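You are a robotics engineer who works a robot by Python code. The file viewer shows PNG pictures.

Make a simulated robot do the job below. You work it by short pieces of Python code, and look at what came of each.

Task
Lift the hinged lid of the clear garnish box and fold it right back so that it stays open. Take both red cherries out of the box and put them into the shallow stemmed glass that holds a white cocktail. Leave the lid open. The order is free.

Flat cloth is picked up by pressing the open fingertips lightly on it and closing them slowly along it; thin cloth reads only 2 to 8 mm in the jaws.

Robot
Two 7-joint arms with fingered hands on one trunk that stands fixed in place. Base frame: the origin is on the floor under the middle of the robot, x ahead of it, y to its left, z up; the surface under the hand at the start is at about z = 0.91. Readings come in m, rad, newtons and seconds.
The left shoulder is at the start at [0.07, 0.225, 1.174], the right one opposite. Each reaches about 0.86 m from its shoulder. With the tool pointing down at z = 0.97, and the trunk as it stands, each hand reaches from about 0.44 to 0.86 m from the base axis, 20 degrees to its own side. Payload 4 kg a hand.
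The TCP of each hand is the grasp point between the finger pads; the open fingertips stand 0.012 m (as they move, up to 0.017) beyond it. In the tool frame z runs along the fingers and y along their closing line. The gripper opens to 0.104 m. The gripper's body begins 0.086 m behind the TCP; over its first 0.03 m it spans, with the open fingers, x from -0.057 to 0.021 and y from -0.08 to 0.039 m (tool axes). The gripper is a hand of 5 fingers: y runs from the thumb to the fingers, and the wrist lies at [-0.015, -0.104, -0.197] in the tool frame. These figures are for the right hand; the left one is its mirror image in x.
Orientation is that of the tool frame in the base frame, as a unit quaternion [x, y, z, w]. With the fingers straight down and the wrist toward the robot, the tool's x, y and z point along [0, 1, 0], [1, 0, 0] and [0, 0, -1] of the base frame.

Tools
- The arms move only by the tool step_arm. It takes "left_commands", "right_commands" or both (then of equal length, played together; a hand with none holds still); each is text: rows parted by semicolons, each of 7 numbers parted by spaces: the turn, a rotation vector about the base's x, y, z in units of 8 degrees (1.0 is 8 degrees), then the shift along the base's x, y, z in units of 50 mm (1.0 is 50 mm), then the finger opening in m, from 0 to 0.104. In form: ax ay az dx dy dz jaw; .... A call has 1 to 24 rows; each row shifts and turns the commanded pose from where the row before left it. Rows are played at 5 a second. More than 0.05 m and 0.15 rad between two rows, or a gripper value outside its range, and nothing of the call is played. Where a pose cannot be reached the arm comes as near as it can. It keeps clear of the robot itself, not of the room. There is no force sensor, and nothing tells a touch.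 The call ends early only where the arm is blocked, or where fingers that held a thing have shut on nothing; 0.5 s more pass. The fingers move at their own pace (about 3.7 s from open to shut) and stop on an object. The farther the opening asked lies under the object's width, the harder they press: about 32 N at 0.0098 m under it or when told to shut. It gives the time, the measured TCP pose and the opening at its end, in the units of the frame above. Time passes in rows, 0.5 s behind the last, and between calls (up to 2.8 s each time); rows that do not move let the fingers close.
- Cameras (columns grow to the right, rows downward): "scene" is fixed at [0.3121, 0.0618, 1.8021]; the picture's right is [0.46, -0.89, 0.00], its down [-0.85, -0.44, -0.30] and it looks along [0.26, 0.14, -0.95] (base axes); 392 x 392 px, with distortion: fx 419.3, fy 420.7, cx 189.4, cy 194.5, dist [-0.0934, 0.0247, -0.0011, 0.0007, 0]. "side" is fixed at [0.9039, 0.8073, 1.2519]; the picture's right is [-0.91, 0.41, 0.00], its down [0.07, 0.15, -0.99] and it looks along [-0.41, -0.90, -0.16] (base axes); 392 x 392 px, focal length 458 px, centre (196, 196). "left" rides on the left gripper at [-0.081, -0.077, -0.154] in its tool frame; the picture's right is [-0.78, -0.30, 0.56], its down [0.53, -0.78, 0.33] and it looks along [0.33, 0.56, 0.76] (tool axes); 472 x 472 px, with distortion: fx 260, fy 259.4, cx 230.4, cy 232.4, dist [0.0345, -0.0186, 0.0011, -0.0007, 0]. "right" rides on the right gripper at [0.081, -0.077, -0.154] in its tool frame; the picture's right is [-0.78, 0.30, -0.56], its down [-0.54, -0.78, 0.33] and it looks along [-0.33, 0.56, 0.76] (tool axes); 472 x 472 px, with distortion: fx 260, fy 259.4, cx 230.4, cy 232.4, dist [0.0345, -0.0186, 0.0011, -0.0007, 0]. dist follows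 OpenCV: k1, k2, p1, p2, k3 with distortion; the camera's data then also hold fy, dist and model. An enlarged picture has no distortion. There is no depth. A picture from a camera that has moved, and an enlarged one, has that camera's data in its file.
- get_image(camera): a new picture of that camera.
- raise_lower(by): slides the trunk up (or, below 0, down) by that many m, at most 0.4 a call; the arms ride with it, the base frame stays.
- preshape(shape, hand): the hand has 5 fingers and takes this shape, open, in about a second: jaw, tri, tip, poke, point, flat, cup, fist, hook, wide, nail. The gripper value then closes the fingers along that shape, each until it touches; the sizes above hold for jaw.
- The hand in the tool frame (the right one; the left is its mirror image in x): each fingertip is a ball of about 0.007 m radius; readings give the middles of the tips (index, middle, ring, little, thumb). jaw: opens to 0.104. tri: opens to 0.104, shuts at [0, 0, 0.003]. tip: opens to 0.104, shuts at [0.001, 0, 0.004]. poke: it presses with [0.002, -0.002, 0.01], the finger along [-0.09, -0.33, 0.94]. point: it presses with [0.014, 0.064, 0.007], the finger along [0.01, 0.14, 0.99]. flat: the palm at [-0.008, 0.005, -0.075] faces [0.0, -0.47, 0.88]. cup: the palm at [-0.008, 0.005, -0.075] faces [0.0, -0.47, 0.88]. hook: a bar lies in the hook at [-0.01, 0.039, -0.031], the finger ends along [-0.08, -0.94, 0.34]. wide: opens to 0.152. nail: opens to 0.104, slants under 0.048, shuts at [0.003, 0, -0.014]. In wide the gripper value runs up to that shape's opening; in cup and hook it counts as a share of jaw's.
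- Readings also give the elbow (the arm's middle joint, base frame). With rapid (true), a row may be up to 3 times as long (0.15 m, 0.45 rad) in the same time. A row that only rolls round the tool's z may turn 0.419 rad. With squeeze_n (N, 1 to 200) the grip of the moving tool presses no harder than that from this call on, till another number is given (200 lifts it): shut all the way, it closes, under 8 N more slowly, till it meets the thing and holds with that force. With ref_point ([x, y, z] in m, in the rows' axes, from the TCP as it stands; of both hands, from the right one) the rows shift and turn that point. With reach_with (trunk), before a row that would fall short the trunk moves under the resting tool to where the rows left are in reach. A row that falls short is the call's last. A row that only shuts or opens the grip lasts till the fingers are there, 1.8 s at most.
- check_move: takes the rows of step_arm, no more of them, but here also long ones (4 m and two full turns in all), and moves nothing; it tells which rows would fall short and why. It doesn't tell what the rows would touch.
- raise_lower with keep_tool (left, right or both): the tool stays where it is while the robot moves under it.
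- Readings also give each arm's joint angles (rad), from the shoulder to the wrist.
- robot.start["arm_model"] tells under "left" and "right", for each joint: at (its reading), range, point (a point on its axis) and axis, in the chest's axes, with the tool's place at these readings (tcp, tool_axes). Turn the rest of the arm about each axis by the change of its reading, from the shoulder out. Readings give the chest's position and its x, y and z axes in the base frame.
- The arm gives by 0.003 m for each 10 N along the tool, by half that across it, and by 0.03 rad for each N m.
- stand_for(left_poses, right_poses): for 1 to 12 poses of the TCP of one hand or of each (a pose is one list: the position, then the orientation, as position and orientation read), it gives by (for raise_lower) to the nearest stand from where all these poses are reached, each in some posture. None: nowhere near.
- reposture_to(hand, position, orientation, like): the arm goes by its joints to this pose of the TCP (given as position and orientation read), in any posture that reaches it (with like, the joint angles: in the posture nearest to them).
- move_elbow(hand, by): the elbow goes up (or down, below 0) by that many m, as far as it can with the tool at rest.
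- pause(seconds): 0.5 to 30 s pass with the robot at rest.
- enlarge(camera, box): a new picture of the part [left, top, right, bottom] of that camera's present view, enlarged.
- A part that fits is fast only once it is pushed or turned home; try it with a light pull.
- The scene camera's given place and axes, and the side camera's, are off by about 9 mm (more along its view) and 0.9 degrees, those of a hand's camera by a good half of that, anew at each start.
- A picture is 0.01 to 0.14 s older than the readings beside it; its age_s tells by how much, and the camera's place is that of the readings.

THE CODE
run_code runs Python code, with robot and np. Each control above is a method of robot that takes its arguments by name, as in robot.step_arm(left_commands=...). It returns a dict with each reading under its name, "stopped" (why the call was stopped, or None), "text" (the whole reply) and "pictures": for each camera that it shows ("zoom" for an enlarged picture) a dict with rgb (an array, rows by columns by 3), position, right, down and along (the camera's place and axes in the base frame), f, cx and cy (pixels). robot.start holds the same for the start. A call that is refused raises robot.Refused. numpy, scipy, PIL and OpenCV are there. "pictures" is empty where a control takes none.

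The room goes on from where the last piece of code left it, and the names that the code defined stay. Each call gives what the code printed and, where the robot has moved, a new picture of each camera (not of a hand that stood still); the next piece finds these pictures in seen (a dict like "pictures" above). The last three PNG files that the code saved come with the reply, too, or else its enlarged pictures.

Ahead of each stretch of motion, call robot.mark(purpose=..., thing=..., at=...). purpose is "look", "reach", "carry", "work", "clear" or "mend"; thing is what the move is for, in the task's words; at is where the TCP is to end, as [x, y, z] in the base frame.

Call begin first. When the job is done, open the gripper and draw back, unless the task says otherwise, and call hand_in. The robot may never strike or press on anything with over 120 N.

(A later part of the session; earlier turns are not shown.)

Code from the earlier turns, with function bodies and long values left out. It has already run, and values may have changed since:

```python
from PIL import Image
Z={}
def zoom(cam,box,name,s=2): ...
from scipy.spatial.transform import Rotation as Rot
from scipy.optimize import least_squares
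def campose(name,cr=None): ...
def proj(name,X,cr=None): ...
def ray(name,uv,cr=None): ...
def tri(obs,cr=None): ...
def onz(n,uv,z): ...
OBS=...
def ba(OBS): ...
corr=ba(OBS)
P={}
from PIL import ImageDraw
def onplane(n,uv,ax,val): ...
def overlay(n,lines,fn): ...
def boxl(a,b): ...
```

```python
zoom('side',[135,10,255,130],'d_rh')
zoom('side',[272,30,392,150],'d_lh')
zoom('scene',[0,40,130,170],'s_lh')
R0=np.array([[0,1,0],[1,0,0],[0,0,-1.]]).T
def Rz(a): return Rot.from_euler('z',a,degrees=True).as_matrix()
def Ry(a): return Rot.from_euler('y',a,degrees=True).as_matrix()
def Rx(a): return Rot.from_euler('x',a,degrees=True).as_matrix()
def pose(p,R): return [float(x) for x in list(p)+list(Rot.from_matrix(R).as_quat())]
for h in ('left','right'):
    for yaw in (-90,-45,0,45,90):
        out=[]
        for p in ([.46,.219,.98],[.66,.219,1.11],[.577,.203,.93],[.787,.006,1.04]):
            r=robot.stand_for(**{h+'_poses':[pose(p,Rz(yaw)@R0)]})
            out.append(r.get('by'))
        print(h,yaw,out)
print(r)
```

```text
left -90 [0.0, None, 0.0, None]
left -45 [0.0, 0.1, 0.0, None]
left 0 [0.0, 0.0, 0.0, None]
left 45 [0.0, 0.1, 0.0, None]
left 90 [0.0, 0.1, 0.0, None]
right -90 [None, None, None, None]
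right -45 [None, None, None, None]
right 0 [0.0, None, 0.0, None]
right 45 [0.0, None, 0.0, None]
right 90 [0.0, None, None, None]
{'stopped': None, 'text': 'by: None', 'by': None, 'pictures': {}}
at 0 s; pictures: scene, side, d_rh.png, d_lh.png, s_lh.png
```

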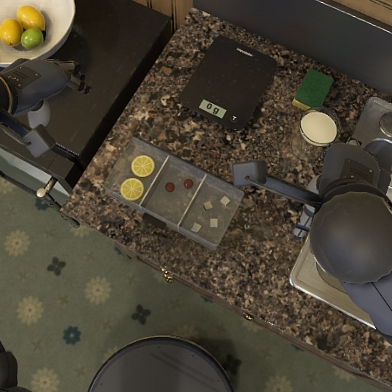

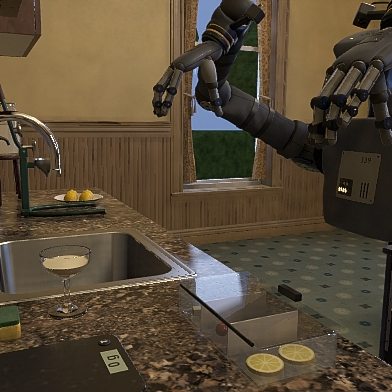

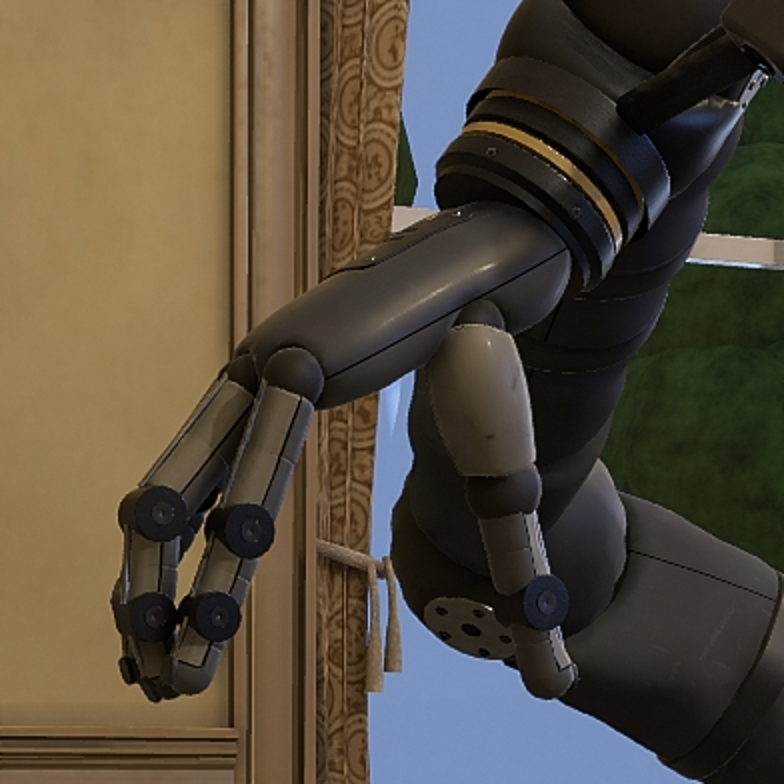

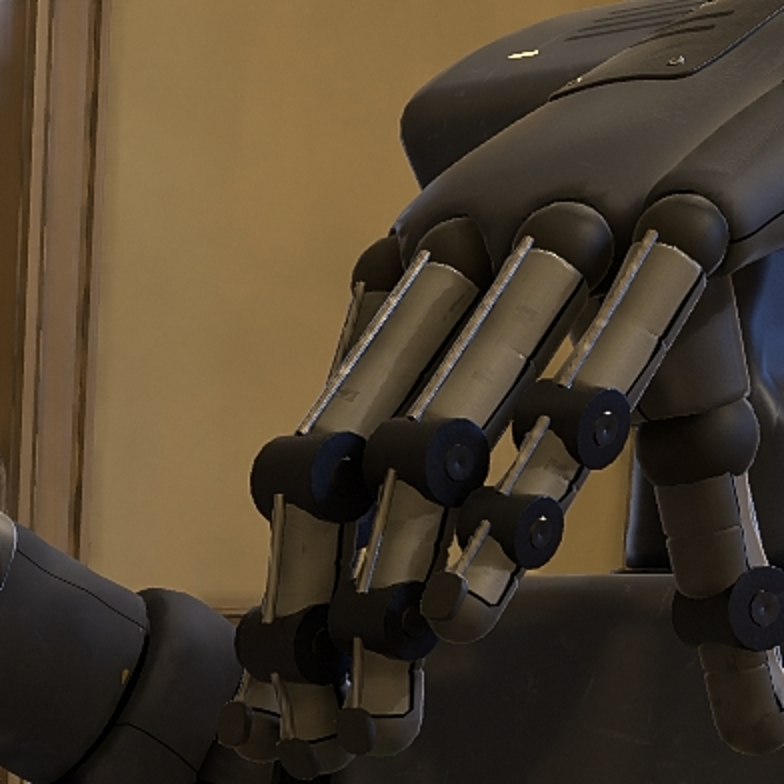

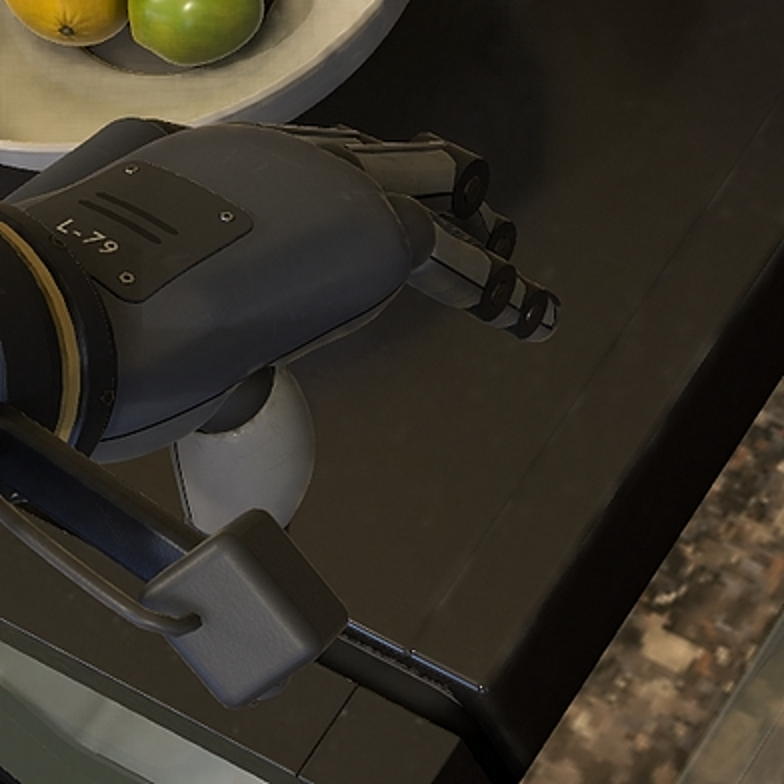

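```python
from scipy.spatial.transform import Slerp
last=robot.start
def cur(h='left'):
    return np.array(last[h+'_position']),Rot.from_quat(last[h+'_orientation']).as_matrix()
def rows(poses,start):
    p0,Ra=start; out=[]
    for p,R,g in poses:
        rv=Rot.from_matrix(R@Ra.T).as_rotvec(); dp=np.asarray(p)-p0
        assert np.linalg.norm(rv)<=.15 and np.linalg.norm(dp)<=.05,(np.linalg.norm(rv),np.linalg.norm(dp))
        out.append(' '.join('%.4f'%v for v in list(np.degrees(rv)/8)+list(dp/.05)+[g]))
        p0,Ra=np.asarray(p),R
    return '; '.join(out)
def ease(n,a=True,b=True):
    t=np.arange(1,n+1)/n
    if a and b: return (1-np.cos(np.pi*t))/2*.7+.3*t
    if a: return (1-np.cos(np.pi*t/2))*.7+.3*t
    if b: return np.sin(np.pi*t/2)*.7+.3*t
    return t
def bez(pts,s):
    pts=[np.asarray(p,float) for p in pts]
    while len(pts)>1: pts=[a*(1-s)+b*s for a,b in zip(pts,pts[1:])]
    return pts[0]
def path(pts,Ra,Rb,g,n,a=True,b=True):
    sl=Slerp([0,1],Rot.from_matrix([Ra,Rb]))
    return [(bez(pts,s),sl(min(s,1)).as_matrix(),g) for s in ease(n,a,b)]
def RT(yaw=0,pitch=0,roll=0): return Rz(yaw)@Rx(roll)@Ry(-pitch)@R0
print(RT(0,60))
AM=robot.start['arm_model']
def fk(q,h='left'):
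    m=AM[h]; R=np.eye(3); t=np.zeros(3); pts=[]
    for i in range(7):
        p=np.array(m['point'][i]); a=np.array(m['axis'][i]); pts.append(R@p+t)
        Ri=Rot.from_rotvec(a*(q[i]-m['at'][i])).as_matrix()
        t=R@(p-Ri@p)+t; R=R@Ri
    c=np.array(last['chest position'])
    return R@np.array(m['tcp'])+t+c,R@np.array(m['tool_axes']).T,np.array(pts)+c
def ik(p,R,q0,h='left'):
    rg=np.array(AM[h]['range']); q0=np.clip(q0,rg[:,0]+1e-3,rg[:,1]-1e-3)
    def f(q):
        a,b,_=fk(q,h); return np.r_[(a-p)*10,Rot.from_matrix(b@R.T).as_rotvec()*2,.03*(q-q0)]
    s=least_squares(f,q0,bounds=(rg[:,0],rg[:,1])); return s.x,np.linalg.norm(s.fun[:6])
H=np.array([.605,.219,.969])
p,R=cur()
pre=np.array([.418,.219,.992])
A=path([p,[.43,.25,1.12],pre],R,RT(0,58),.045,13)
print(robot.check_move(left_commands=rows(A,cur()))['text'])
arc=[(H+.14*np.array([-np.cos(np.radians(t)),0,np.sin(np.radians(t))]),RT(0,58-t*.42),.045) for t in range(0,121,12)]
q=np.array(last['left_joint angles'])
for p_,R_,g in A+arc:
    q,e=ik(p_,R_,q); print(p_,q.round(2),round(e,3),fk(q)[2][3])
print(robot.check_move(left_commands=rows(path([p,[.43,.25,1.12],arc[0][0]],R,RT(0,58),.045,13)+arc,cur()))['text'])
print('counter edge',onz('s_box',(0,555),.912),onz('s_box',(420,783),.912))
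```

```text
[[ 0.     0.5    0.866]
 [ 1.     0.     0.   ]
 [ 0.     0.866 -0.5  ]]
left hand would fall short: row 6, 7, 8, 9, 10, 11, 12, 13 (row 6: joint 4 at its end (1 is at the shoulder); short by 0.01 m and 0.035 rad; the last pose is in reach with the trunk moved by 0.05 m; with reach_with the robot looks for a place from which the rows are in reach)
left fingertips at the last pose, as now bent (base frame): [[0.451, 0.212, 1.039], [0.453, 0.229, 1.04], [0.45, 0.246, 1.043], [0.432, 0.261, 1.05], [0.388, 0.218, 0.941]]
[0.4834 0.3615 1.226 ] [ 1.43  1.04 -0.5   1.85  1.27 -1.97  0.53] 0.0 [0.2449 0.5055 1.1675]
[0.4777 0.3494 1.2139] [ 1.36  1.08 -0.46  1.95  1.28 -1.91  0.59] 0.0 [0.2328 0.5123 1.1578]
[0.4703 0.334  1.1975] [ 1.26  1.14 -0.42  2.09  1.26 -1.82  0.67] 0.0 [0.215  0.521  1.1471]
[0.462  0.3164 1.1774] [ 1.14  1.2  -0.38  2.24  1.22 -1.7   0.76] 0.0 [0.191  0.5307 1.1384]
[0.4534 0.2982 1.1544] [ 0.98  1.29 -0.34  2.4   1.13 -1.55  0.88] 0.0 [0.1611 0.5407 1.1359]
[0.4451 0.2804 1.1293] [ 0.87  1.38 -0.37  2.51  0.99 -1.4   1.01] 0.08 [0.1348 0.5479 1.1436]
[0.4377 0.2643 1.1034] [ 0.91  1.44 -0.55  2.51  0.9  -1.23  1.07] 0.366 [0.1227 0.551  1.1542]
[0.4315 0.2504 1.0777] [ 0.99  1.53 -0.86  2.51  0.68 -0.96  1.18] 0.603 [0.1004 0.5544 1.1696]
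[0.4265 0.2393 1.0535] [ 0.97  1.62 -1.32  2.51 -0.32 -0.71  1.82] 0.719 [0.0763 0.5558 1.1754]
[0.4229 0.2309 1.0319] [ 0.81  1.39 -1.58  2.51 -0.95 -1.21  1.97] 0.609 [0.1264 0.5464 1.1197]
[0.4204 0.225  1.014 ] [ 0.78  1.28 -1.67  2.51 -1.06 -1.39  1.9 ] 0.442 [0.1472 0.5361 1.0925]
[0.4188 0.2212 1.0005] [ 0.76  1.24 -1.71  2.51 -1.11 -1.46  1.87] 0.302 [0.155  0.5308 1.081 ]
[0.418 0.219 0.992] [ 0.76  1.22 -1.74  2.51 -1.13 -1.5   1.86] 0.211 [0.1583 0.5282 1.0758]
[0.465 0.219 0.969] [ 0.84  1.18 -1.68  2.45 -0.93 -1.42  1.84] 0.0 [0.1751 0.5231 1.0765]
[0.4681 0.219  0.9981] [ 0.94  1.22 -1.63  2.51 -0.72 -1.37  1.77] 0.084 [0.1764 0.528  1.0948]
[0.4771 0.219  1.0259] [ 1.1   1.23 -1.59  2.51 -0.45 -1.29  1.71] 0.227 [0.1838 0.5301 1.1161]
[0.4917 0.219  1.0513] [ 1.32  1.23 -1.53  2.51 -0.02 -1.27  1.57] 0.19 [0.1949 0.5296 1.1429]
[0.5113 0.219  1.073 ] [ 1.44  1.21 -1.47  2.51  0.24 -1.31  1.47] 0.0 [0.2043 0.5267 1.1578]
[0.535  0.219  1.0902] [ 1.53  1.16 -1.42  2.39  0.47 -1.29  1.37] 0.0 [0.2209 0.5192 1.1703]
[0.5617 0.219  1.1021] [ 1.59  1.09 -1.39  2.25  0.65 -1.28  1.26] 0.0 [0.2401 0.5085 1.1804]
[0.5904 0.219  1.1082] [ 1.63  1.01 -1.38  2.09  0.78 -1.27  1.15] 0.0 [0.2607 0.4947 1.1884]
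[0.6196 0.219  1.1082] [ 1.65  0.93 -1.38  1.92  0.9  -1.27  1.04] 0.0 [0.2817 0.4781 1.194 ]
[0.6483 0.219  1.1021] [ 1.65  0.84 -1.38  1.74  0.99 -1.26  0.93] 0.0 [0.3024 0.4589 1.1972]
[0.675  0.219  1.0902] [ 1.65  0.76 -1.39  1.55  1.07 -1.26  0.83] 0.0 [0.3224 0.4371 1.1979]
left hand would fall short: row 6, 7, 8, 9, 10, 11, 12, 13, 24 (row 6: joint 4 at its end (1 is at the shoulder); short by 0.006 m and 0.017 rad; another posture of the arm reaches the last pose; with reach_with the robot looks for a place from which the rows are in reach)
left fingertips at the last pose, as now bent (base frame): [[0.733, 0.212, 1.094], [0.734, 0.229, 1.094], [0.734, 0.246, 1.098], [0.729, 0.261, 1.116], [0.617, 0.218, 1.08]]
counter edge [0.3949 0.3375 0.912 ] [0.3942 0.1252 0.912 ]
at 0 s; pictures: scene, side
```

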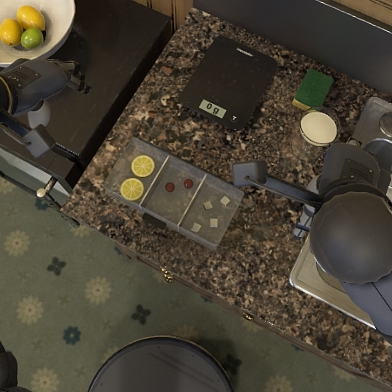

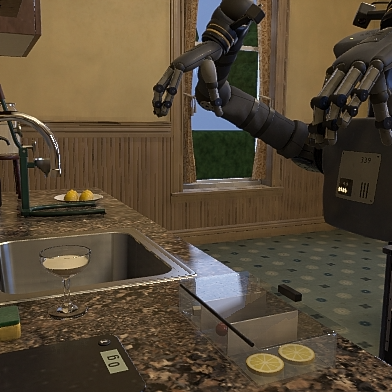

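```python
rg=np.array(AM['left']['range'])
for dz in (.08,.12,.16,.2):
    q=np.array(last['left_joint angles']); mx=0; qs=[]
    for p_,R_,g in A+arc:
        q,e=ik(p_-[0,0,dz],R_,q); mx=max(mx,e); qs.append(q)
    qs=np.array(qs); print(dz,round(mx,3),qs.min(0).round(2),qs.max(0).round(2))
    for nm,p_,R_ in [('ch2',[.577,.203,.93],RT(50,10)),('ch2up',[.57,.203,1.05],RT(50,10)),('ch1',[.551,.235,.93],RT(45,10)),('gl',[.787,.006,1.04],RT(-15,35)),('gl',[.787,.006,1.04],RT(-15,20)),('over',[.66,.06,1.15],RT(0,30))]:
        q2,e=ik(np.array(p_)-[0,0,dz],R_,q); print('  ',nm,q2.round(2),round(e,3),fk(q2)[2][3]+[0,0,dz],fk(q2)[2][5]+[0,0,dz])
```

```text
0.08 0.479 [ 0.47  0.75 -1.57  1.59 -1.21 -1.73  0.59] [ 1.36  1.55 -0.45  2.51  1.29 -0.9   1.95]
   ch2 [ 1.04  0.54 -1.33  1.71  0.34 -1.88  1.85] 0.001 [0.3248 0.3782 1.1095] [0.4775 0.1077 1.1061]
   ch2up [ 1.39  0.59 -1.44  1.84  0.67 -2.01  1.9 ] 0.001 [0.3503 0.3935 1.2066] [0.4705 0.1078 1.2261]
   ch1 [ 0.99  0.69 -1.32  1.88  0.33 -1.83  1.81] 0.001 [0.2953 0.4216 1.113 ] [0.4436 0.1487 1.1061]
   gl [ 1.18  0.24 -1.23  1.13  0.16 -0.65  1.04] 0.001 [0.373  0.2849 1.1365] [0.599  0.0719 1.1418]
   gl [ 1.34  0.16 -1.31  0.95  0.65 -0.77  0.73] 0.001 [0.3906 0.2601 1.1826] [0.6309 0.0633 1.1896]
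   over [ 1.36  0.47 -1.26  1.8   0.32 -1.41  1.23] 0.001 [0.3667 0.3583 1.1957] [0.471  0.075  1.2687]
0.12 0.338 [ 0.35  0.75 -1.5   1.59 -1.28 -1.56  0.62] [ 1.26  1.55 -0.55  2.51  1.28 -0.91  2.01]
   ch2 [ 0.94  0.51 -1.3   1.65  0.24 -1.82  1.84] 0.001 [0.3126 0.3704 1.1229] [0.4775 0.1077 1.1061]
   ch2up [ 1.22  0.58 -1.34  1.83  0.51 -2.01  1.85] 0.001 [0.3408 0.3887 1.1985] [0.4705 0.1077 1.2261]
   ch1 [ 0.89  0.67 -1.29  1.82  0.23 -1.76  1.8 ] 0.001 [0.2834 0.4141 1.1266] [0.4436 0.1487 1.1061]
   gl [ 1.1   0.21 -1.19  1.07  0.06 -0.59  1.06] 0.001 [0.3643 0.2751 1.1524] [0.599  0.0719 1.1418]
   gl [ 1.27  0.14 -1.29  0.9   0.59 -0.71  0.74] 0.001 [0.3855 0.2535 1.2002] [0.6309 0.0633 1.1896]
   over [ 1.24  0.47 -1.24  1.8   0.22 -1.38  1.23] 0.001 [0.3589 0.3572 1.203 ] [0.471  0.075  1.2687]
0.16 0.171 [ 0.25  0.74 -1.43  1.58 -1.35 -1.39  0.66] [ 1.18  1.55 -0.67  2.51  1.26 -0.97  2.08]
   ch2 [ 0.85  0.48 -1.27  1.57  0.16 -1.75  1.84] 0.001 [0.3006 0.3608 1.14  ] [0.4775 0.1077 1.1061]
   ch2up [ 1.02  0.54 -1.2   1.79  0.31 -1.99  1.76] 0.001 [0.3231 0.3783 1.1867] [0.4705 0.1077 1.2261]
   ch1 [ 0.79  0.63 -1.26  1.74  0.14 -1.69  1.8 ] 0.001 [0.2716 0.4047 1.1434] [0.4436 0.1487 1.1061]
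   gl [ 1.03  0.17 -1.15  0.98 -0.06 -0.51  1.1 ] 0.001 [0.355  0.2619 1.1709] [0.599  0.0719 1.1419]
   gl [ 1.2   0.11 -1.28  0.83  0.53 -0.64  0.75] 0.001 [0.3798 0.2436 1.2207] [0.6309 0.0633 1.1896]
   over [ 1.14  0.46 -1.23  1.78  0.12 -1.34  1.24] 0.001 [0.3487 0.355  1.2129] [0.4711 0.075  1.2687]
0.2 0.003 [ 0.17  0.72 -1.37  1.54 -1.42 -1.35  0.7 ] [ 1.1   1.54 -0.78  2.51  1.19 -0.99  2.16]
   ch2 [ 0.78  0.44 -1.26  1.47  0.09 -1.67  1.85] 0.001 [0.2903 0.3494 1.1612] [0.4775 0.1077 1.1061]
   ch2up [ 0.93  0.52 -1.19  1.74  0.23 -1.93  1.76] 0.001 [0.3108 0.3731 1.2027] [0.4705 0.1077 1.2261]
   ch1 [ 0.72  0.59 -1.24  1.64  0.07 -1.61  1.81] 0.001 [0.2615 0.3937 1.1638] [0.4436 0.1487 1.1062]
   gl [ 0.96  0.11 -1.09  0.86 -0.2  -0.42  1.15] 0.002 [0.3456 0.2442 1.1927] [0.599  0.0719 1.1419]
   gl [ 1.15  0.07 -1.28  0.73  0.48 -0.55  0.76] 0.001 [0.3741 0.2292 1.2448] [0.6308 0.0633 1.1896]
   over [ 1.04  0.45 -1.23  1.75  0.03 -1.28  1.25] 0.001 [0.3371 0.3521 1.2266] [0.4711 0.075  1.2687]
at 0 s; pictures: none, as the robot has not moved
```

```python
pre=np.array([.428,.219,.982])
p,R=cur()
A=[(bez([p,[.455,.235,1.12],pre],s),RT(0,54*s**1.5),.045) for s in ease(14)]
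arc=[(H+.14*np.array([-np.cos(np.radians(t)),0,np.sin(np.radians(t))]),RT(0,54-t*.34),.045) for t in range(0,121,12)]
rows(A,cur())
for dz in (.14,.17):
    q=np.array(last['left_joint angles'])
    for p_,R_,g in A+arc:
        q,e=ik(p_-[0,0,dz],R_,q); print(p_,q.round(2),round(e,3),fk(q)[2][3]+[0,0,dz])
```

```text
[0.4853 0.3613 1.2267] [ 1.03  1.31 -0.58  2.07  1.27 -1.53  0.62] 0.001 [0.1596 0.5416 1.28  ]
[0.4822 0.3492 1.2158] [ 1.    1.32 -0.59  2.12  1.24 -1.49  0.68] 0.0 [0.1566 0.5422 1.2784]
[0.4782 0.3339 1.2012] [ 0.96  1.33 -0.6   2.19  1.19 -1.44  0.75] 0.0 [0.1518 0.5433 1.2766]
[0.4734 0.3165 1.183 ] [ 0.9   1.35 -0.63  2.28  1.1  -1.38  0.84] 0.0 [0.1457 0.5445 1.2744]
[0.468  0.2983 1.162 ] [ 0.82  1.36 -0.66  2.37  0.95 -1.31  0.95] 0.0 [0.1394 0.5455 1.2709]
[0.4622 0.2807 1.1386] [ 0.72  1.36 -0.7   2.45  0.73 -1.25  1.09] 0.0 [0.1344 0.5456 1.264 ]
[0.4563 0.2646 1.1139] [ 0.61  1.35 -0.77  2.51  0.45 -1.21  1.22] 0.014 [0.1313 0.5439 1.2511]
[0.4505 0.2508 1.0887] [ 0.51  1.31 -0.87  2.51  0.14 -1.15  1.35] 0.101 [0.1294 0.5405 1.2345]
[0.445  0.2398 1.064 ] [ 0.38  1.26 -0.98  2.51 -0.26 -1.16  1.5 ] 0.062 [0.1234 0.5347 1.2107]
[0.44   0.2316 1.0409] [ 0.27  1.2  -1.04  2.48 -0.57 -1.19  1.6 ] 0.0 [0.1149 0.5271 1.1869]
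[0.4357 0.2258 1.0203] [ 0.19  1.15 -1.1   2.4  -0.83 -1.19  1.7 ] 0.0 [0.1067 0.5187 1.1662]
[0.4322 0.2222 1.0032] [ 0.13  1.1  -1.14  2.31 -1.04 -1.2   1.8 ] 0.0 [0.1005 0.5106 1.1499]
[0.4296 0.2201 0.9903] [ 0.11  1.06 -1.16  2.24 -1.18 -1.21  1.88] 0.0 [0.0966 0.5037 1.1378]
[0.428 0.219 0.982] [ 0.09  1.03 -1.18  2.19 -1.26 -1.23  1.93] 0.0 [0.0945 0.4989 1.1302]
[0.465 0.219 0.969] [ 0.16  0.98 -1.16  2.08 -1.21 -1.15  1.94] 0.0 [0.1101 0.4884 1.1179]
[0.4681 0.219  0.9981] [ 0.21  1.03 -1.13  2.21 -1.02 -1.14  1.81] 0.0 [0.1165 0.4996 1.1354]
[0.4771 0.219  1.0259] [ 0.29  1.07 -1.09  2.3  -0.8  -1.14  1.68] 0.0 [0.1279 0.5067 1.1506]
[0.4917 0.219  1.0513] [ 0.4   1.09 -1.06  2.36 -0.55 -1.15  1.56] 0.0 [0.1439 0.5098 1.1629]
[0.5113 0.219  1.073 ] [ 0.52  1.08 -1.02  2.36 -0.3  -1.16  1.44] 0.0 [0.1637 0.5089 1.1724]
[0.535  0.219  1.0902] [ 0.65  1.05 -0.99  2.32 -0.07 -1.17  1.32] 0.0 [0.1861 0.5039 1.1794]
[0.5617 0.219  1.1021] [ 0.77  1.01 -0.97  2.23  0.13 -1.18  1.21] 0.0 [0.2099 0.4952 1.1845]
[0.5904 0.219  1.1082] [ 0.86  0.95 -0.97  2.12  0.29 -1.19  1.11] 0.0 [0.2339 0.4833 1.1884]
[0.6196 0.219  1.1082] [ 0.94  0.88 -0.97  1.98  0.41 -1.19  1.02] 0.0 [0.2569 0.4687 1.1916]
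[0.6483 0.219  1.1021] [ 1.    0.81 -0.98  1.82  0.5  -1.18  0.92] 0.0 [0.2785 0.4519 1.1941]
[0.675  0.219  1.0902] [ 1.05  0.73 -1.    1.66  0.58 -1.17  0.83] 0.0 [0.2982 0.4331 1.196 ]
[0.4853 0.3613 1.2267] [ 1.    1.37 -0.67  2.1   1.25 -1.41  0.65] 0.001 [0.1436 0.5462 1.3154]
[0.4822 0.3492 1.2158] [ 0.97  1.37 -0.68  2.15  1.21 -1.38  0.71] 0.0 [0.1419 0.5464 1.3138]
[0.4782 0.3339 1.2012] [ 0.93  1.38 -0.7   2.21  1.14 -1.33  0.78] 0.0 [0.1391 0.5469 1.3117]
[0.4734 0.3165 1.183 ] [ 0.88  1.39 -0.73  2.29  1.03 -1.27  0.88] 0.0 [0.1357 0.5472 1.3087]
[0.468  0.2983 1.162 ] [ 0.8   1.39 -0.77  2.37  0.86 -1.22  1.01] 0.0 [0.1327 0.5472 1.3033]
[0.4622 0.2807 1.1386] [ 0.71  1.38 -0.81  2.44  0.62 -1.18  1.15] 0.0 [0.1309 0.5462 1.2935]
[0.4563 0.2646 1.1139] [ 0.59  1.34 -0.87  2.49  0.31 -1.16  1.29] 0.0 [0.1296 0.5434 1.2769]
[0.4505 0.2508 1.0887] [ 0.45  1.29 -0.94  2.5  -0.02 -1.16  1.42] 0.0 [0.1264 0.5382 1.2537]
[0.445  0.2398 1.064 ] [ 0.32  1.23 -1.01  2.47 -0.36 -1.15  1.53] 0.0 [0.1196 0.5307 1.2277]
[0.44   0.2316 1.0409] [ 0.22  1.17 -1.06  2.4  -0.66 -1.15  1.64] 0.0 [0.1108 0.5216 1.2034]
[0.4357 0.2258 1.0203] [ 0.15  1.1  -1.11  2.31 -0.91 -1.16  1.76] 0.0 [0.1027 0.512  1.1828]
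[0.4322 0.2222 1.0032] [ 0.11  1.05 -1.15  2.22 -1.1  -1.17  1.86] 0.0 [0.097  0.5029 1.1666]
[0.4296 0.2201 0.9903] [ 0.08  1.01 -1.17  2.14 -1.24 -1.2   1.94] 0.0 [0.0937 0.4952 1.1545]
[0.428 0.219 0.982] [ 0.07  0.98 -1.19  2.08 -1.32 -1.21  1.99] 0.0 [0.092  0.4898 1.1469]
[0.465 0.219 0.969] [ 0.14  0.93 -1.17  1.98 -1.28 -1.14  2.01] 0.0 [0.1081 0.4786 1.1351]
[0.4681 0.219  0.9981] [ 0.18  0.99 -1.14  2.12 -1.1  -1.12  1.88] 0.0 [0.1134 0.4914 1.1527]
[0.4771 0.219  1.0259] [ 0.25  1.04 -1.11  2.22 -0.88 -1.12  1.74] 0.0 [0.1239 0.5001 1.1683]
[0.4917 0.219  1.0513] [ 0.35  1.06 -1.08  2.29 -0.64 -1.12  1.61] 0.0 [0.1392 0.5045 1.1813]
[0.5113 0.219  1.073 ] [ 0.47  1.06 -1.05  2.3  -0.4  -1.12  1.49] 0.0 [0.1584 0.5049 1.1914]
[0.535  0.219  1.0902] [ 0.6   1.04 -1.02  2.27 -0.16 -1.13  1.37] 0.0 [0.1804 0.5011 1.1991]
[0.5617 0.219  1.1021] [ 0.71  1.   -1.01  2.2   0.04 -1.14  1.26] 0.0 [0.2039 0.4935 1.2049]
[0.5904 0.219  1.1082] [ 0.81  0.94 -1.01  2.09  0.21 -1.14  1.16] 0.0 [0.2278 0.4825 1.2092]
[0.6196 0.219  1.1082] [ 0.9   0.88 -1.01  1.95  0.34 -1.13  1.06] 0.0 [0.2511 0.4685 1.2126]
[0.6483 0.219  1.1021] [ 0.96  0.81 -1.02  1.8   0.45 -1.12  0.96] 0.0 [0.2731 0.4519 1.2152]
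[0.675  0.219  1.0902] [ 1.01  0.73 -1.03  1.64  0.54 -1.11  0.87] 0.0 [0.2934 0.433  1.2171]
at 0 s; pictures: none, as the robot has not moved
```

```python
robot.mark(purpose='reach',thing='hinged lid of the garnish box',at=[float(x) for x in pre])
last=robot.raise_lower(by=.17,keep_tool='left'); print(last['text'])
p,R=cur()
A=[(bez([p,[.458,.235,1.115],pre],s),RT(0,54*s**1.5),.042) for s in ease(14)]
t=robot.check_move(left_commands=rows(A,cur()))['text']; print(t)
if 'fall short' not in t:
    last=robot.step_arm(left_commands=rows(A,cur())); print(last['text'])
```

```text
time: 3.0
left_position: [0.4874, 0.3696, 1.2333]
left_orientation: [0.707, 0.707, 0.0, 0.0]
left_gripper_width: 0.1035
left_shape: jaw
left_fingertips: [[-0.0062, 0.058, 0.0029], [0.0109, 0.0588, 0.0039], [0.0286, 0.0599, 0.0001], [0.0429, 0.0568, -0.0185], [-0.0004, -0.0593, 0.0014]]
left_joint angles: [0.859, 1.316, -0.466, 2.072, 1.234, -1.482, 0.602]
left_elbow: [0.1512, 0.5426, 1.296]
right_position: [0.5415, -0.0071, 1.4389]
right_orientation: [0.707, 0.707, 0.0, -0.001]
right_gripper_width: 0.1038
right_shape: jaw
right_fingertips: [[0.0068, 0.0573, 0.0028], [-0.011, 0.0598, 0.0036], [-0.0283, 0.0587, -0.0001], [-0.0437, 0.0572, -0.019], [0.0004, -0.0589, 0.0029]]
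right_joint angles: [2.039, 0.248, -1.272, 1.419, -1.784, 1.792, -2.019]
right_elbow: [0.3561, -0.2864, 1.4973]
trunk travel left (down, up): [-0.839, 0.101]
chest position: [-0.0002, 0.0004, 1.3446]
chest axes: [[1.0, 0.0, 0.0], [0.0, 1.0, -0.0001], [0.0, 0.0001, 1.0]]
every row is in reach
left fingertips at the last pose, as now bent (base frame): [[0.464, 0.212, 1.027], [0.466, 0.229, 1.027], [0.463, 0.246, 1.031], [0.446, 0.261, 1.039], [0.395, 0.218, 0.933]]
time: 6.3
left_position: [0.4266, 0.2177, 0.9807]
left_orientation: [0.629, 0.63, 0.323, 0.32]
left_gripper_width: 0.0402
left_shape: jaw
left_fingertips: [[-0.0055, 0.0276, 0.0036], [0.0106, 0.0286, 0.0039], [0.0274, 0.0286, -0.0001], [0.0427, 0.0311, -0.0119], [0.0003, -0.0289, 0.0032]]
left_joint angles: [-0.162, 0.897, -0.895, 2.084, -1.395, -1.054, 1.944]
left_elbow: [0.0468, 0.4724, 1.1266]
right_position: [0.5424, -0.007, 1.4393]
right_orientation: [0.707, 0.707, 0.0, 0.0]
right_gripper_width: 0.1038
right_shape: jaw
right_fingertips: [[0.0068, 0.0573, 0.0028], [-0.011, 0.0598, 0.0036], [-0.0283, 0.0587, -0.0001], [-0.0437, 0.0572, -0.019], [0.0004, -0.0589, 0.0029]]
right_joint angles: [2.042, 0.248, -1.272, 1.419, -1.782, 1.794, -2.019]
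right_elbow: [0.3561, -0.2864, 1.4973]
left joints allow a turn about the tool's z of: [1.396, -2.618]
trunk travel left (down, up): [-0.839, 0.101]
chest position: [-0.0, 0.0003, 1.3441]
chest axes: [[1.0, 0.0, -0.0001], [0.0, 1.0, -0.0001], [0.0001, 0.0001, 1.0]]
at 6 s; pictures: scene, right, left, side
```

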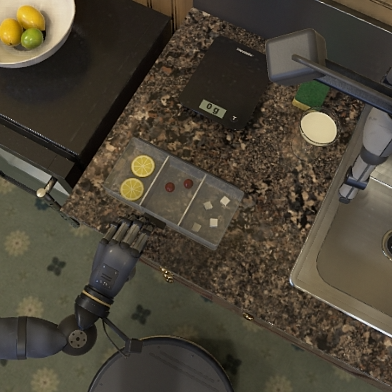

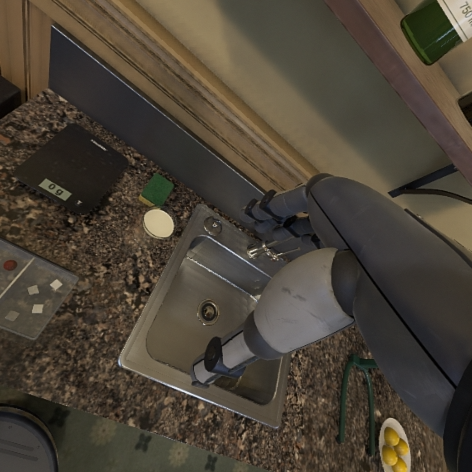

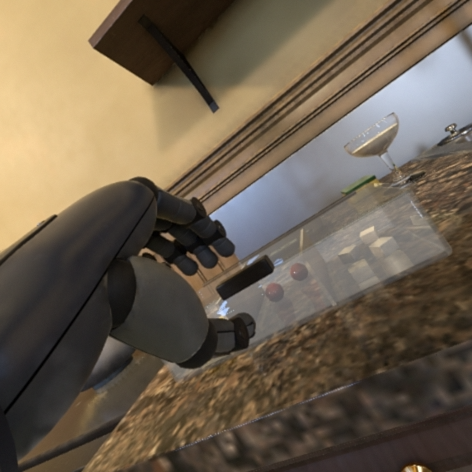

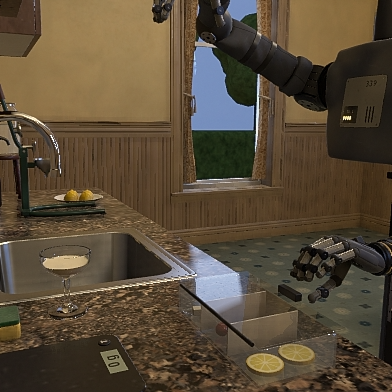

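```python
def tips(h='left'):
    p,R=cur(h); return np.array(last[h+'_fingertips'])@R.T+p
def show(n,lines=(),balls=(),fn=None):
    im=Image.fromarray(Z[n]['rgb']).point(lambda v:255*(v/255)**.7); d=ImageDraw.Draw(im)
    for L in lines:
        uv=proj(n,np.array(L)); d.line([tuple(x) for x in uv],fill=(0,255,0),width=1)
    o,R=campose(n)
    for c,r in balls:
        v=c-o; v/=np.linalg.norm(v); a=np.cross(v,[0.3,0.1,1]); a/=np.linalg.norm(a); b=np.cross(v,a)
        t=np.linspace(0,2*np.pi,30)[:,None]
        d.line([tuple(x) for x in proj(n,c+r*(a*np.cos(t)+b*np.sin(t)))],fill=(0,255,255),width=1)
    im.save((fn or n)+'.png')
tab=boxl([.453,.194,.969],[.467,.244,.981])
B=[(t,.007) for t in tips()]+[(P['ch1'],.011),(P['ch2'],.011)]
print(tips())
zoom('side',[265,215,375,325],'d_1'); show('d_1',tab,B)
zoom('left',[160,190,330,360],'l_1'); show('l_1',tab,B)
zoom('scene',[90,170,200,280],'s_1'); show('s_1',tab,B)
T1=tips()
```

```text
[[0.4457 0.2122 1.0009]
 [0.4465 0.2283 1.0016]
 [0.4432 0.2451 1.004 ]
 [0.4351 0.2603 1.013 ]
 [0.4122 0.218  0.9554]]
at 6 s; pictures: d_1.png, l_1.png, s_1.png
```

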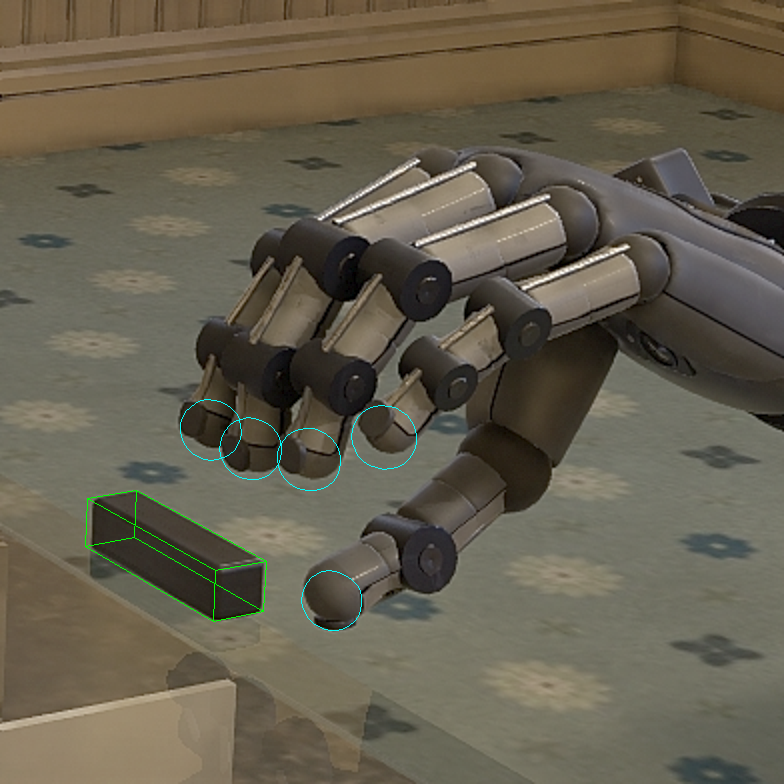

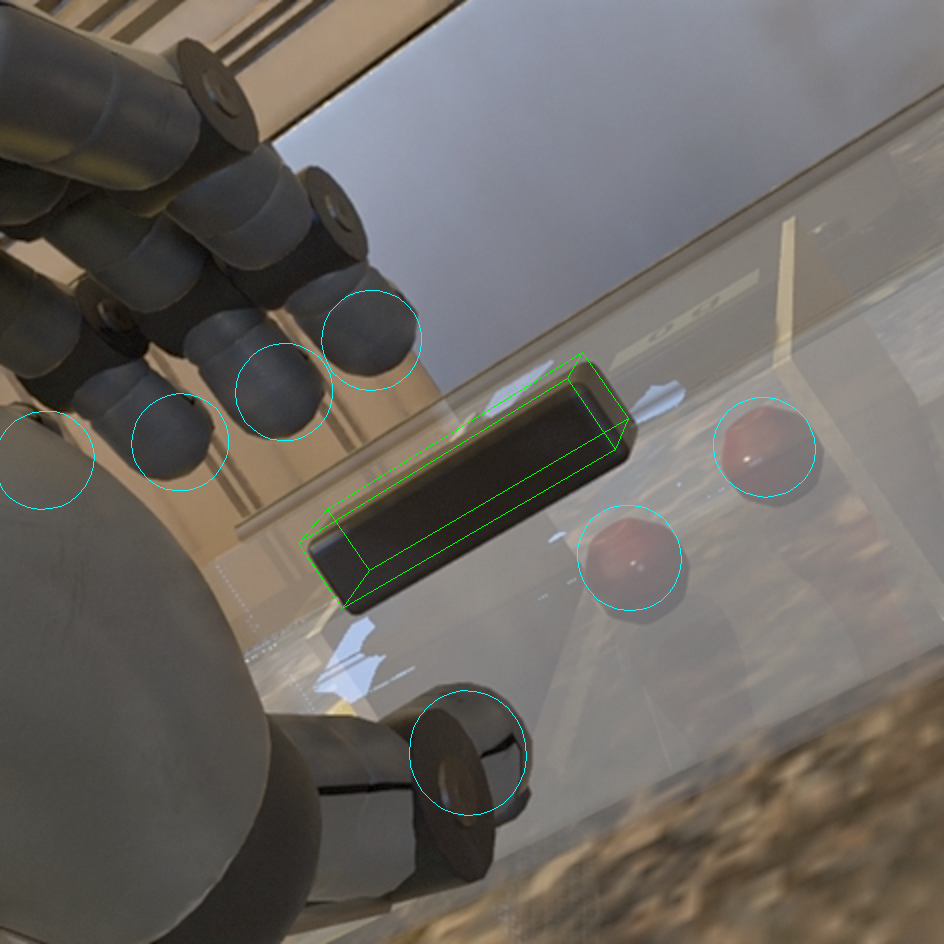

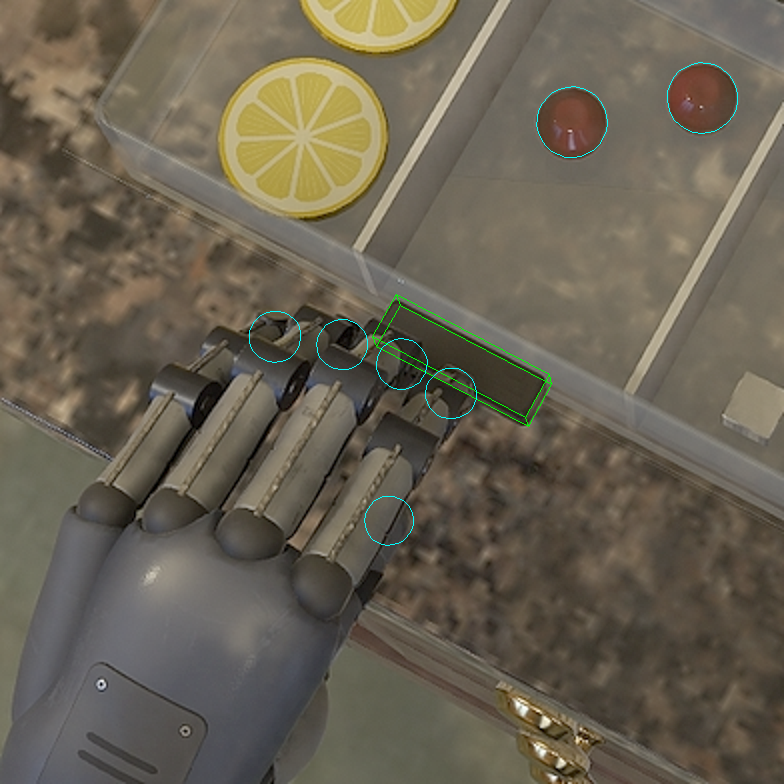

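```python
OBS['ch1']['l_1']=(638,567);OBS['ch2']['l_1']=(772,454);OBS['d2far']['l_1']=(790,217);OBS['hL']['l_1']=(237,530)
OBS['tabc']=dict(l_1=(470,488),d_tab=(303,287),s_tab=(407,428))
corr=ba(OBS)
for k,o in OBS.items():
    P[k],e=tri(o); print(k,P[k],[float(x) for x in e])
H=(P['hL']+P['hR'])/2; print(H)
print('thumb IP',onplane('d_1',(412,552),1,.218),onplane('d_1',(506,467),1,.218))
def lidpt(th,d,n):
    t=np.radians(th); return H+d*np.array([-np.cos(t),0,np.sin(t)])+n*np.array([np.sin(t),0,np.cos(t)])
def lidpose(th):
    d=np.interp(th,[0,6,25,60,97],[.143,.142,.134,.128,.121]); n=np.interp(th,[0,25],[-.011,-.009])
    g=float(np.interp(th,[0,30,31,100],[.042,.042,.031,.031])); gg=np.interp(th,[30,50],[.042,.031])
    R=RT(0,np.interp(th,[0,20,97],[54,52,19]))
    return lidpt(th,d,n)-R@np.array([0,-(gg/2+.008),.003]),R,g
p,R=cur(); p1=lidpose(0)[0]-[0,0,.004]
L=[(p+(p1-p)*s+np.array([0,0,dz]),RT(0,54),.042) for s,dz in((.2,-.001),(.5,-.002),(.8,-.001),(.97,0))]+[lidpose(t) for t in (0,3,8,14,21,28,35,41)]
for l in L: print(l[0])
t=robot.check_move(left_commands=rows(L,cur()))['text']; print(t)
assert np.linalg.norm(H-[.605,.219,.968])<.004
if 'fall short' not in t:
    robot.mark(purpose='work',thing='hinged lid of the garnish box',at=[float(x) for x in L[-1][0]])
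    last=robot.step_arm(left_commands=rows(L,cur())); print(last['stopped'],cur()[0],last['left_gripper_width'])
    zoom('side',[170,170,390,390],'d_2')
    zoom('scene',[95,115,255,275],'s_2')
```

```text
d1far [0.5977 0.262  0.9649] [0.1, 0.1]
d1near [0.4751 0.2625 0.9609] [0.5, 0.1, 0.5]
d2far [0.5996 0.1721 0.9609] [0.6, 0.2, 0.7, 0.1]
d2near [0.4752 0.1716 0.9609] [0.4, 0.4]
hL [0.6034 0.3384 0.9661] [0.8, 0.5, 0.6, 1.1]
hR [0.6039 0.0959 0.9661] [0.2, 0.4, 0.3]
lem1 [0.5655 0.3121 0.9196] [0.4, 0.3, 0.3]
lem2 [0.5071 0.3058 0.9194] [0.3, 0.1, 0.3]
ch1 [0.55   0.2334 0.9219] [0.3, 0.1, 0.3]
ch2 [0.5759 0.2014 0.9223] [0.5, 0.3, 0.5, 0.4]
su1 [0.5791 0.1128 0.9229] [0.1, 0.1, 0.1]
su2 [0.5516 0.141  0.9241] [0.1, 0.5, 0.5]
su3 [0.5233 0.1123 0.9284] [0.0, 0.0]
su4 [0.4972 0.1407 0.9203] [0.3, 0.3]
rim [0.7876 0.0047 1.0218] [0.4, 0.1, 0.3]
foot [0.7878 0.0039 0.9107] [0.2, 0.1, 0.2]
tabtop [0.4577 0.2169 0.9778] [0.1, 0.1]
tabc [0.4578 0.2172 0.9717] [0.4, 0.2, 0.4]
[0.6036 0.2172 0.9661]
thumb IP [0.3886 0.218  0.9621] [0.3609 0.218  0.9797]
[0.4363 0.2176 0.9788]
[0.4509 0.2174 0.9765]
[0.4655 0.2173 0.9762]
[0.4738 0.2172 0.9764]
[0.4753 0.2172 0.9803]
[0.4755 0.2172 0.9879]
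[0.4774 0.2172 1.0005]
[0.482  0.2172 1.0149]
[0.4893 0.2172 1.0306]
[0.4985 0.2172 1.0445]
[0.5073 0.2172 1.0564]
[0.5156 0.2172 1.0653]
every row is in reach
left fingertips at the last pose, as now bent (base frame): [[0.54, 0.211, 1.083], [0.54, 0.228, 1.083], [0.538, 0.244, 1.086], [0.532, 0.26, 1.096], [0.498, 0.217, 1.045]]
None [0.517  0.218  1.0671] 0.0285
at 10 s; pictures: scene, left, side, d_2.png, s_2.png
```

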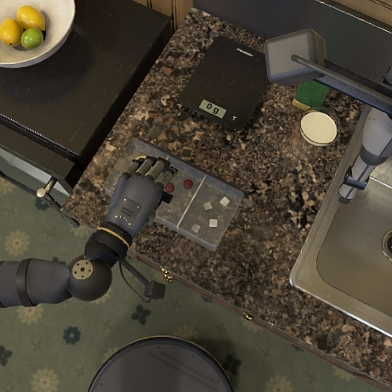

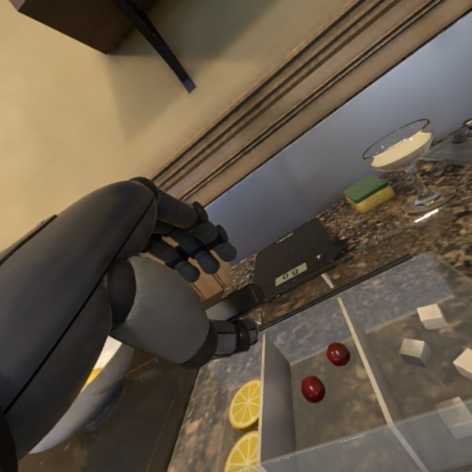

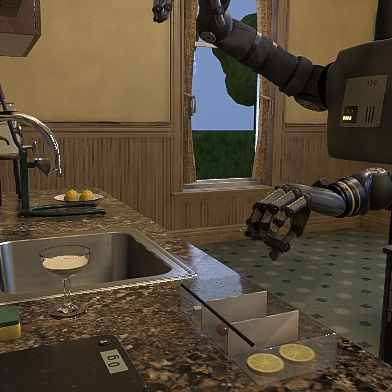

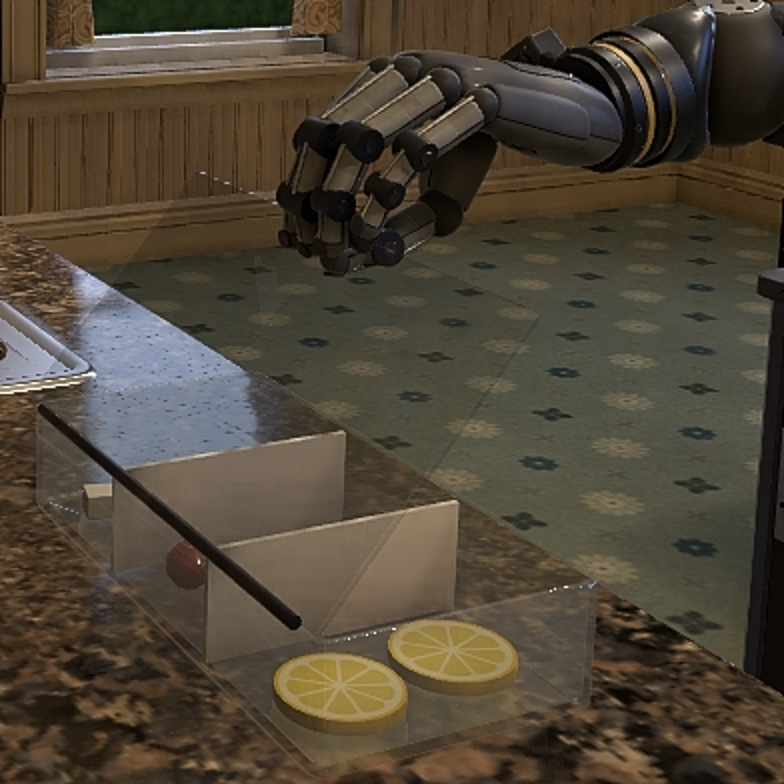

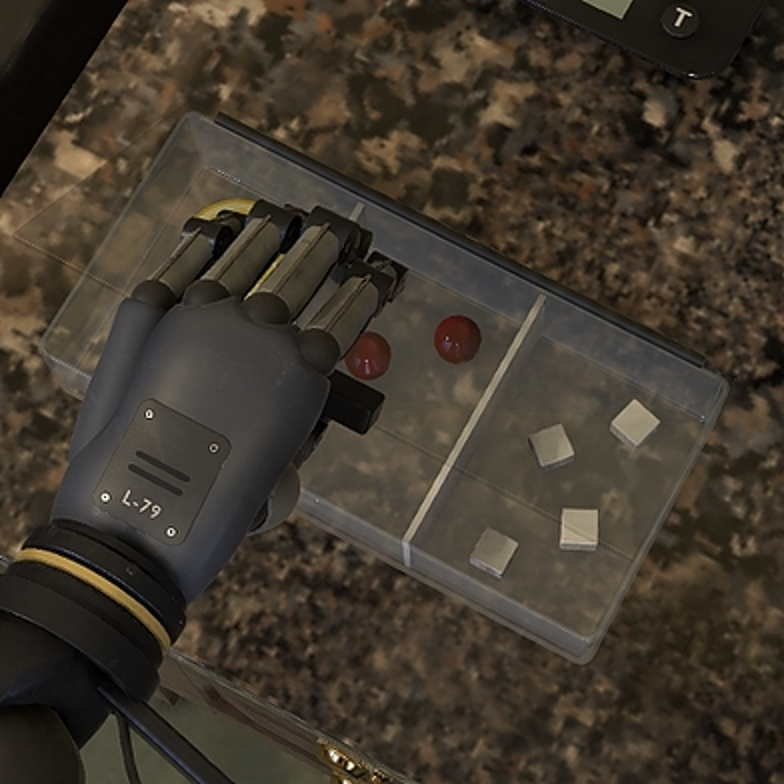

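```python
cmd=L[-1][:2]
L=[lidpose(t) for t in (44,48,53,58,63,68,73,78,83,88,92,95,97)]
t=robot.check_move(left_commands=rows(L,cur()))['text']; print(t)
if 'fall short' not in t:
    robot.mark(purpose='work',thing='hinged lid of the garnish box',at=[float(x) for x in L[-1][0]])
    last=robot.step_arm(left_commands=rows(L,cur())); print(last['stopped'],cur()[0],L[-1][0],last['left_gripper_width'])
    print(tips())
    zoom('side',[130,170,350,390],'d_2')
    zoom('scene',[95,95,275,275],'s_2')
    zoom('left',[160,190,330,360],'l_2')
```

```text
every row is in reach
left fingertips at the last pose, as now bent (base frame): [[0.655, 0.21, 1.101], [0.653, 0.227, 1.101], [0.652, 0.243, 1.105], [0.65, 0.259, 1.117], [0.601, 0.216, 1.083]]
None [0.6306 0.2156 1.0959] [0.6307 0.2172 1.0978] 0.0313
[[0.6539 0.2097 1.1001]
 [0.6529 0.2263 1.0989]
 [0.6524 0.2423 1.1037]
 [0.6505 0.2586 1.1152]
 [0.609  0.2159 1.0845]]
at 13 s; pictures: scene, left, side, d_2.png, s_2.png, l_2.png
```

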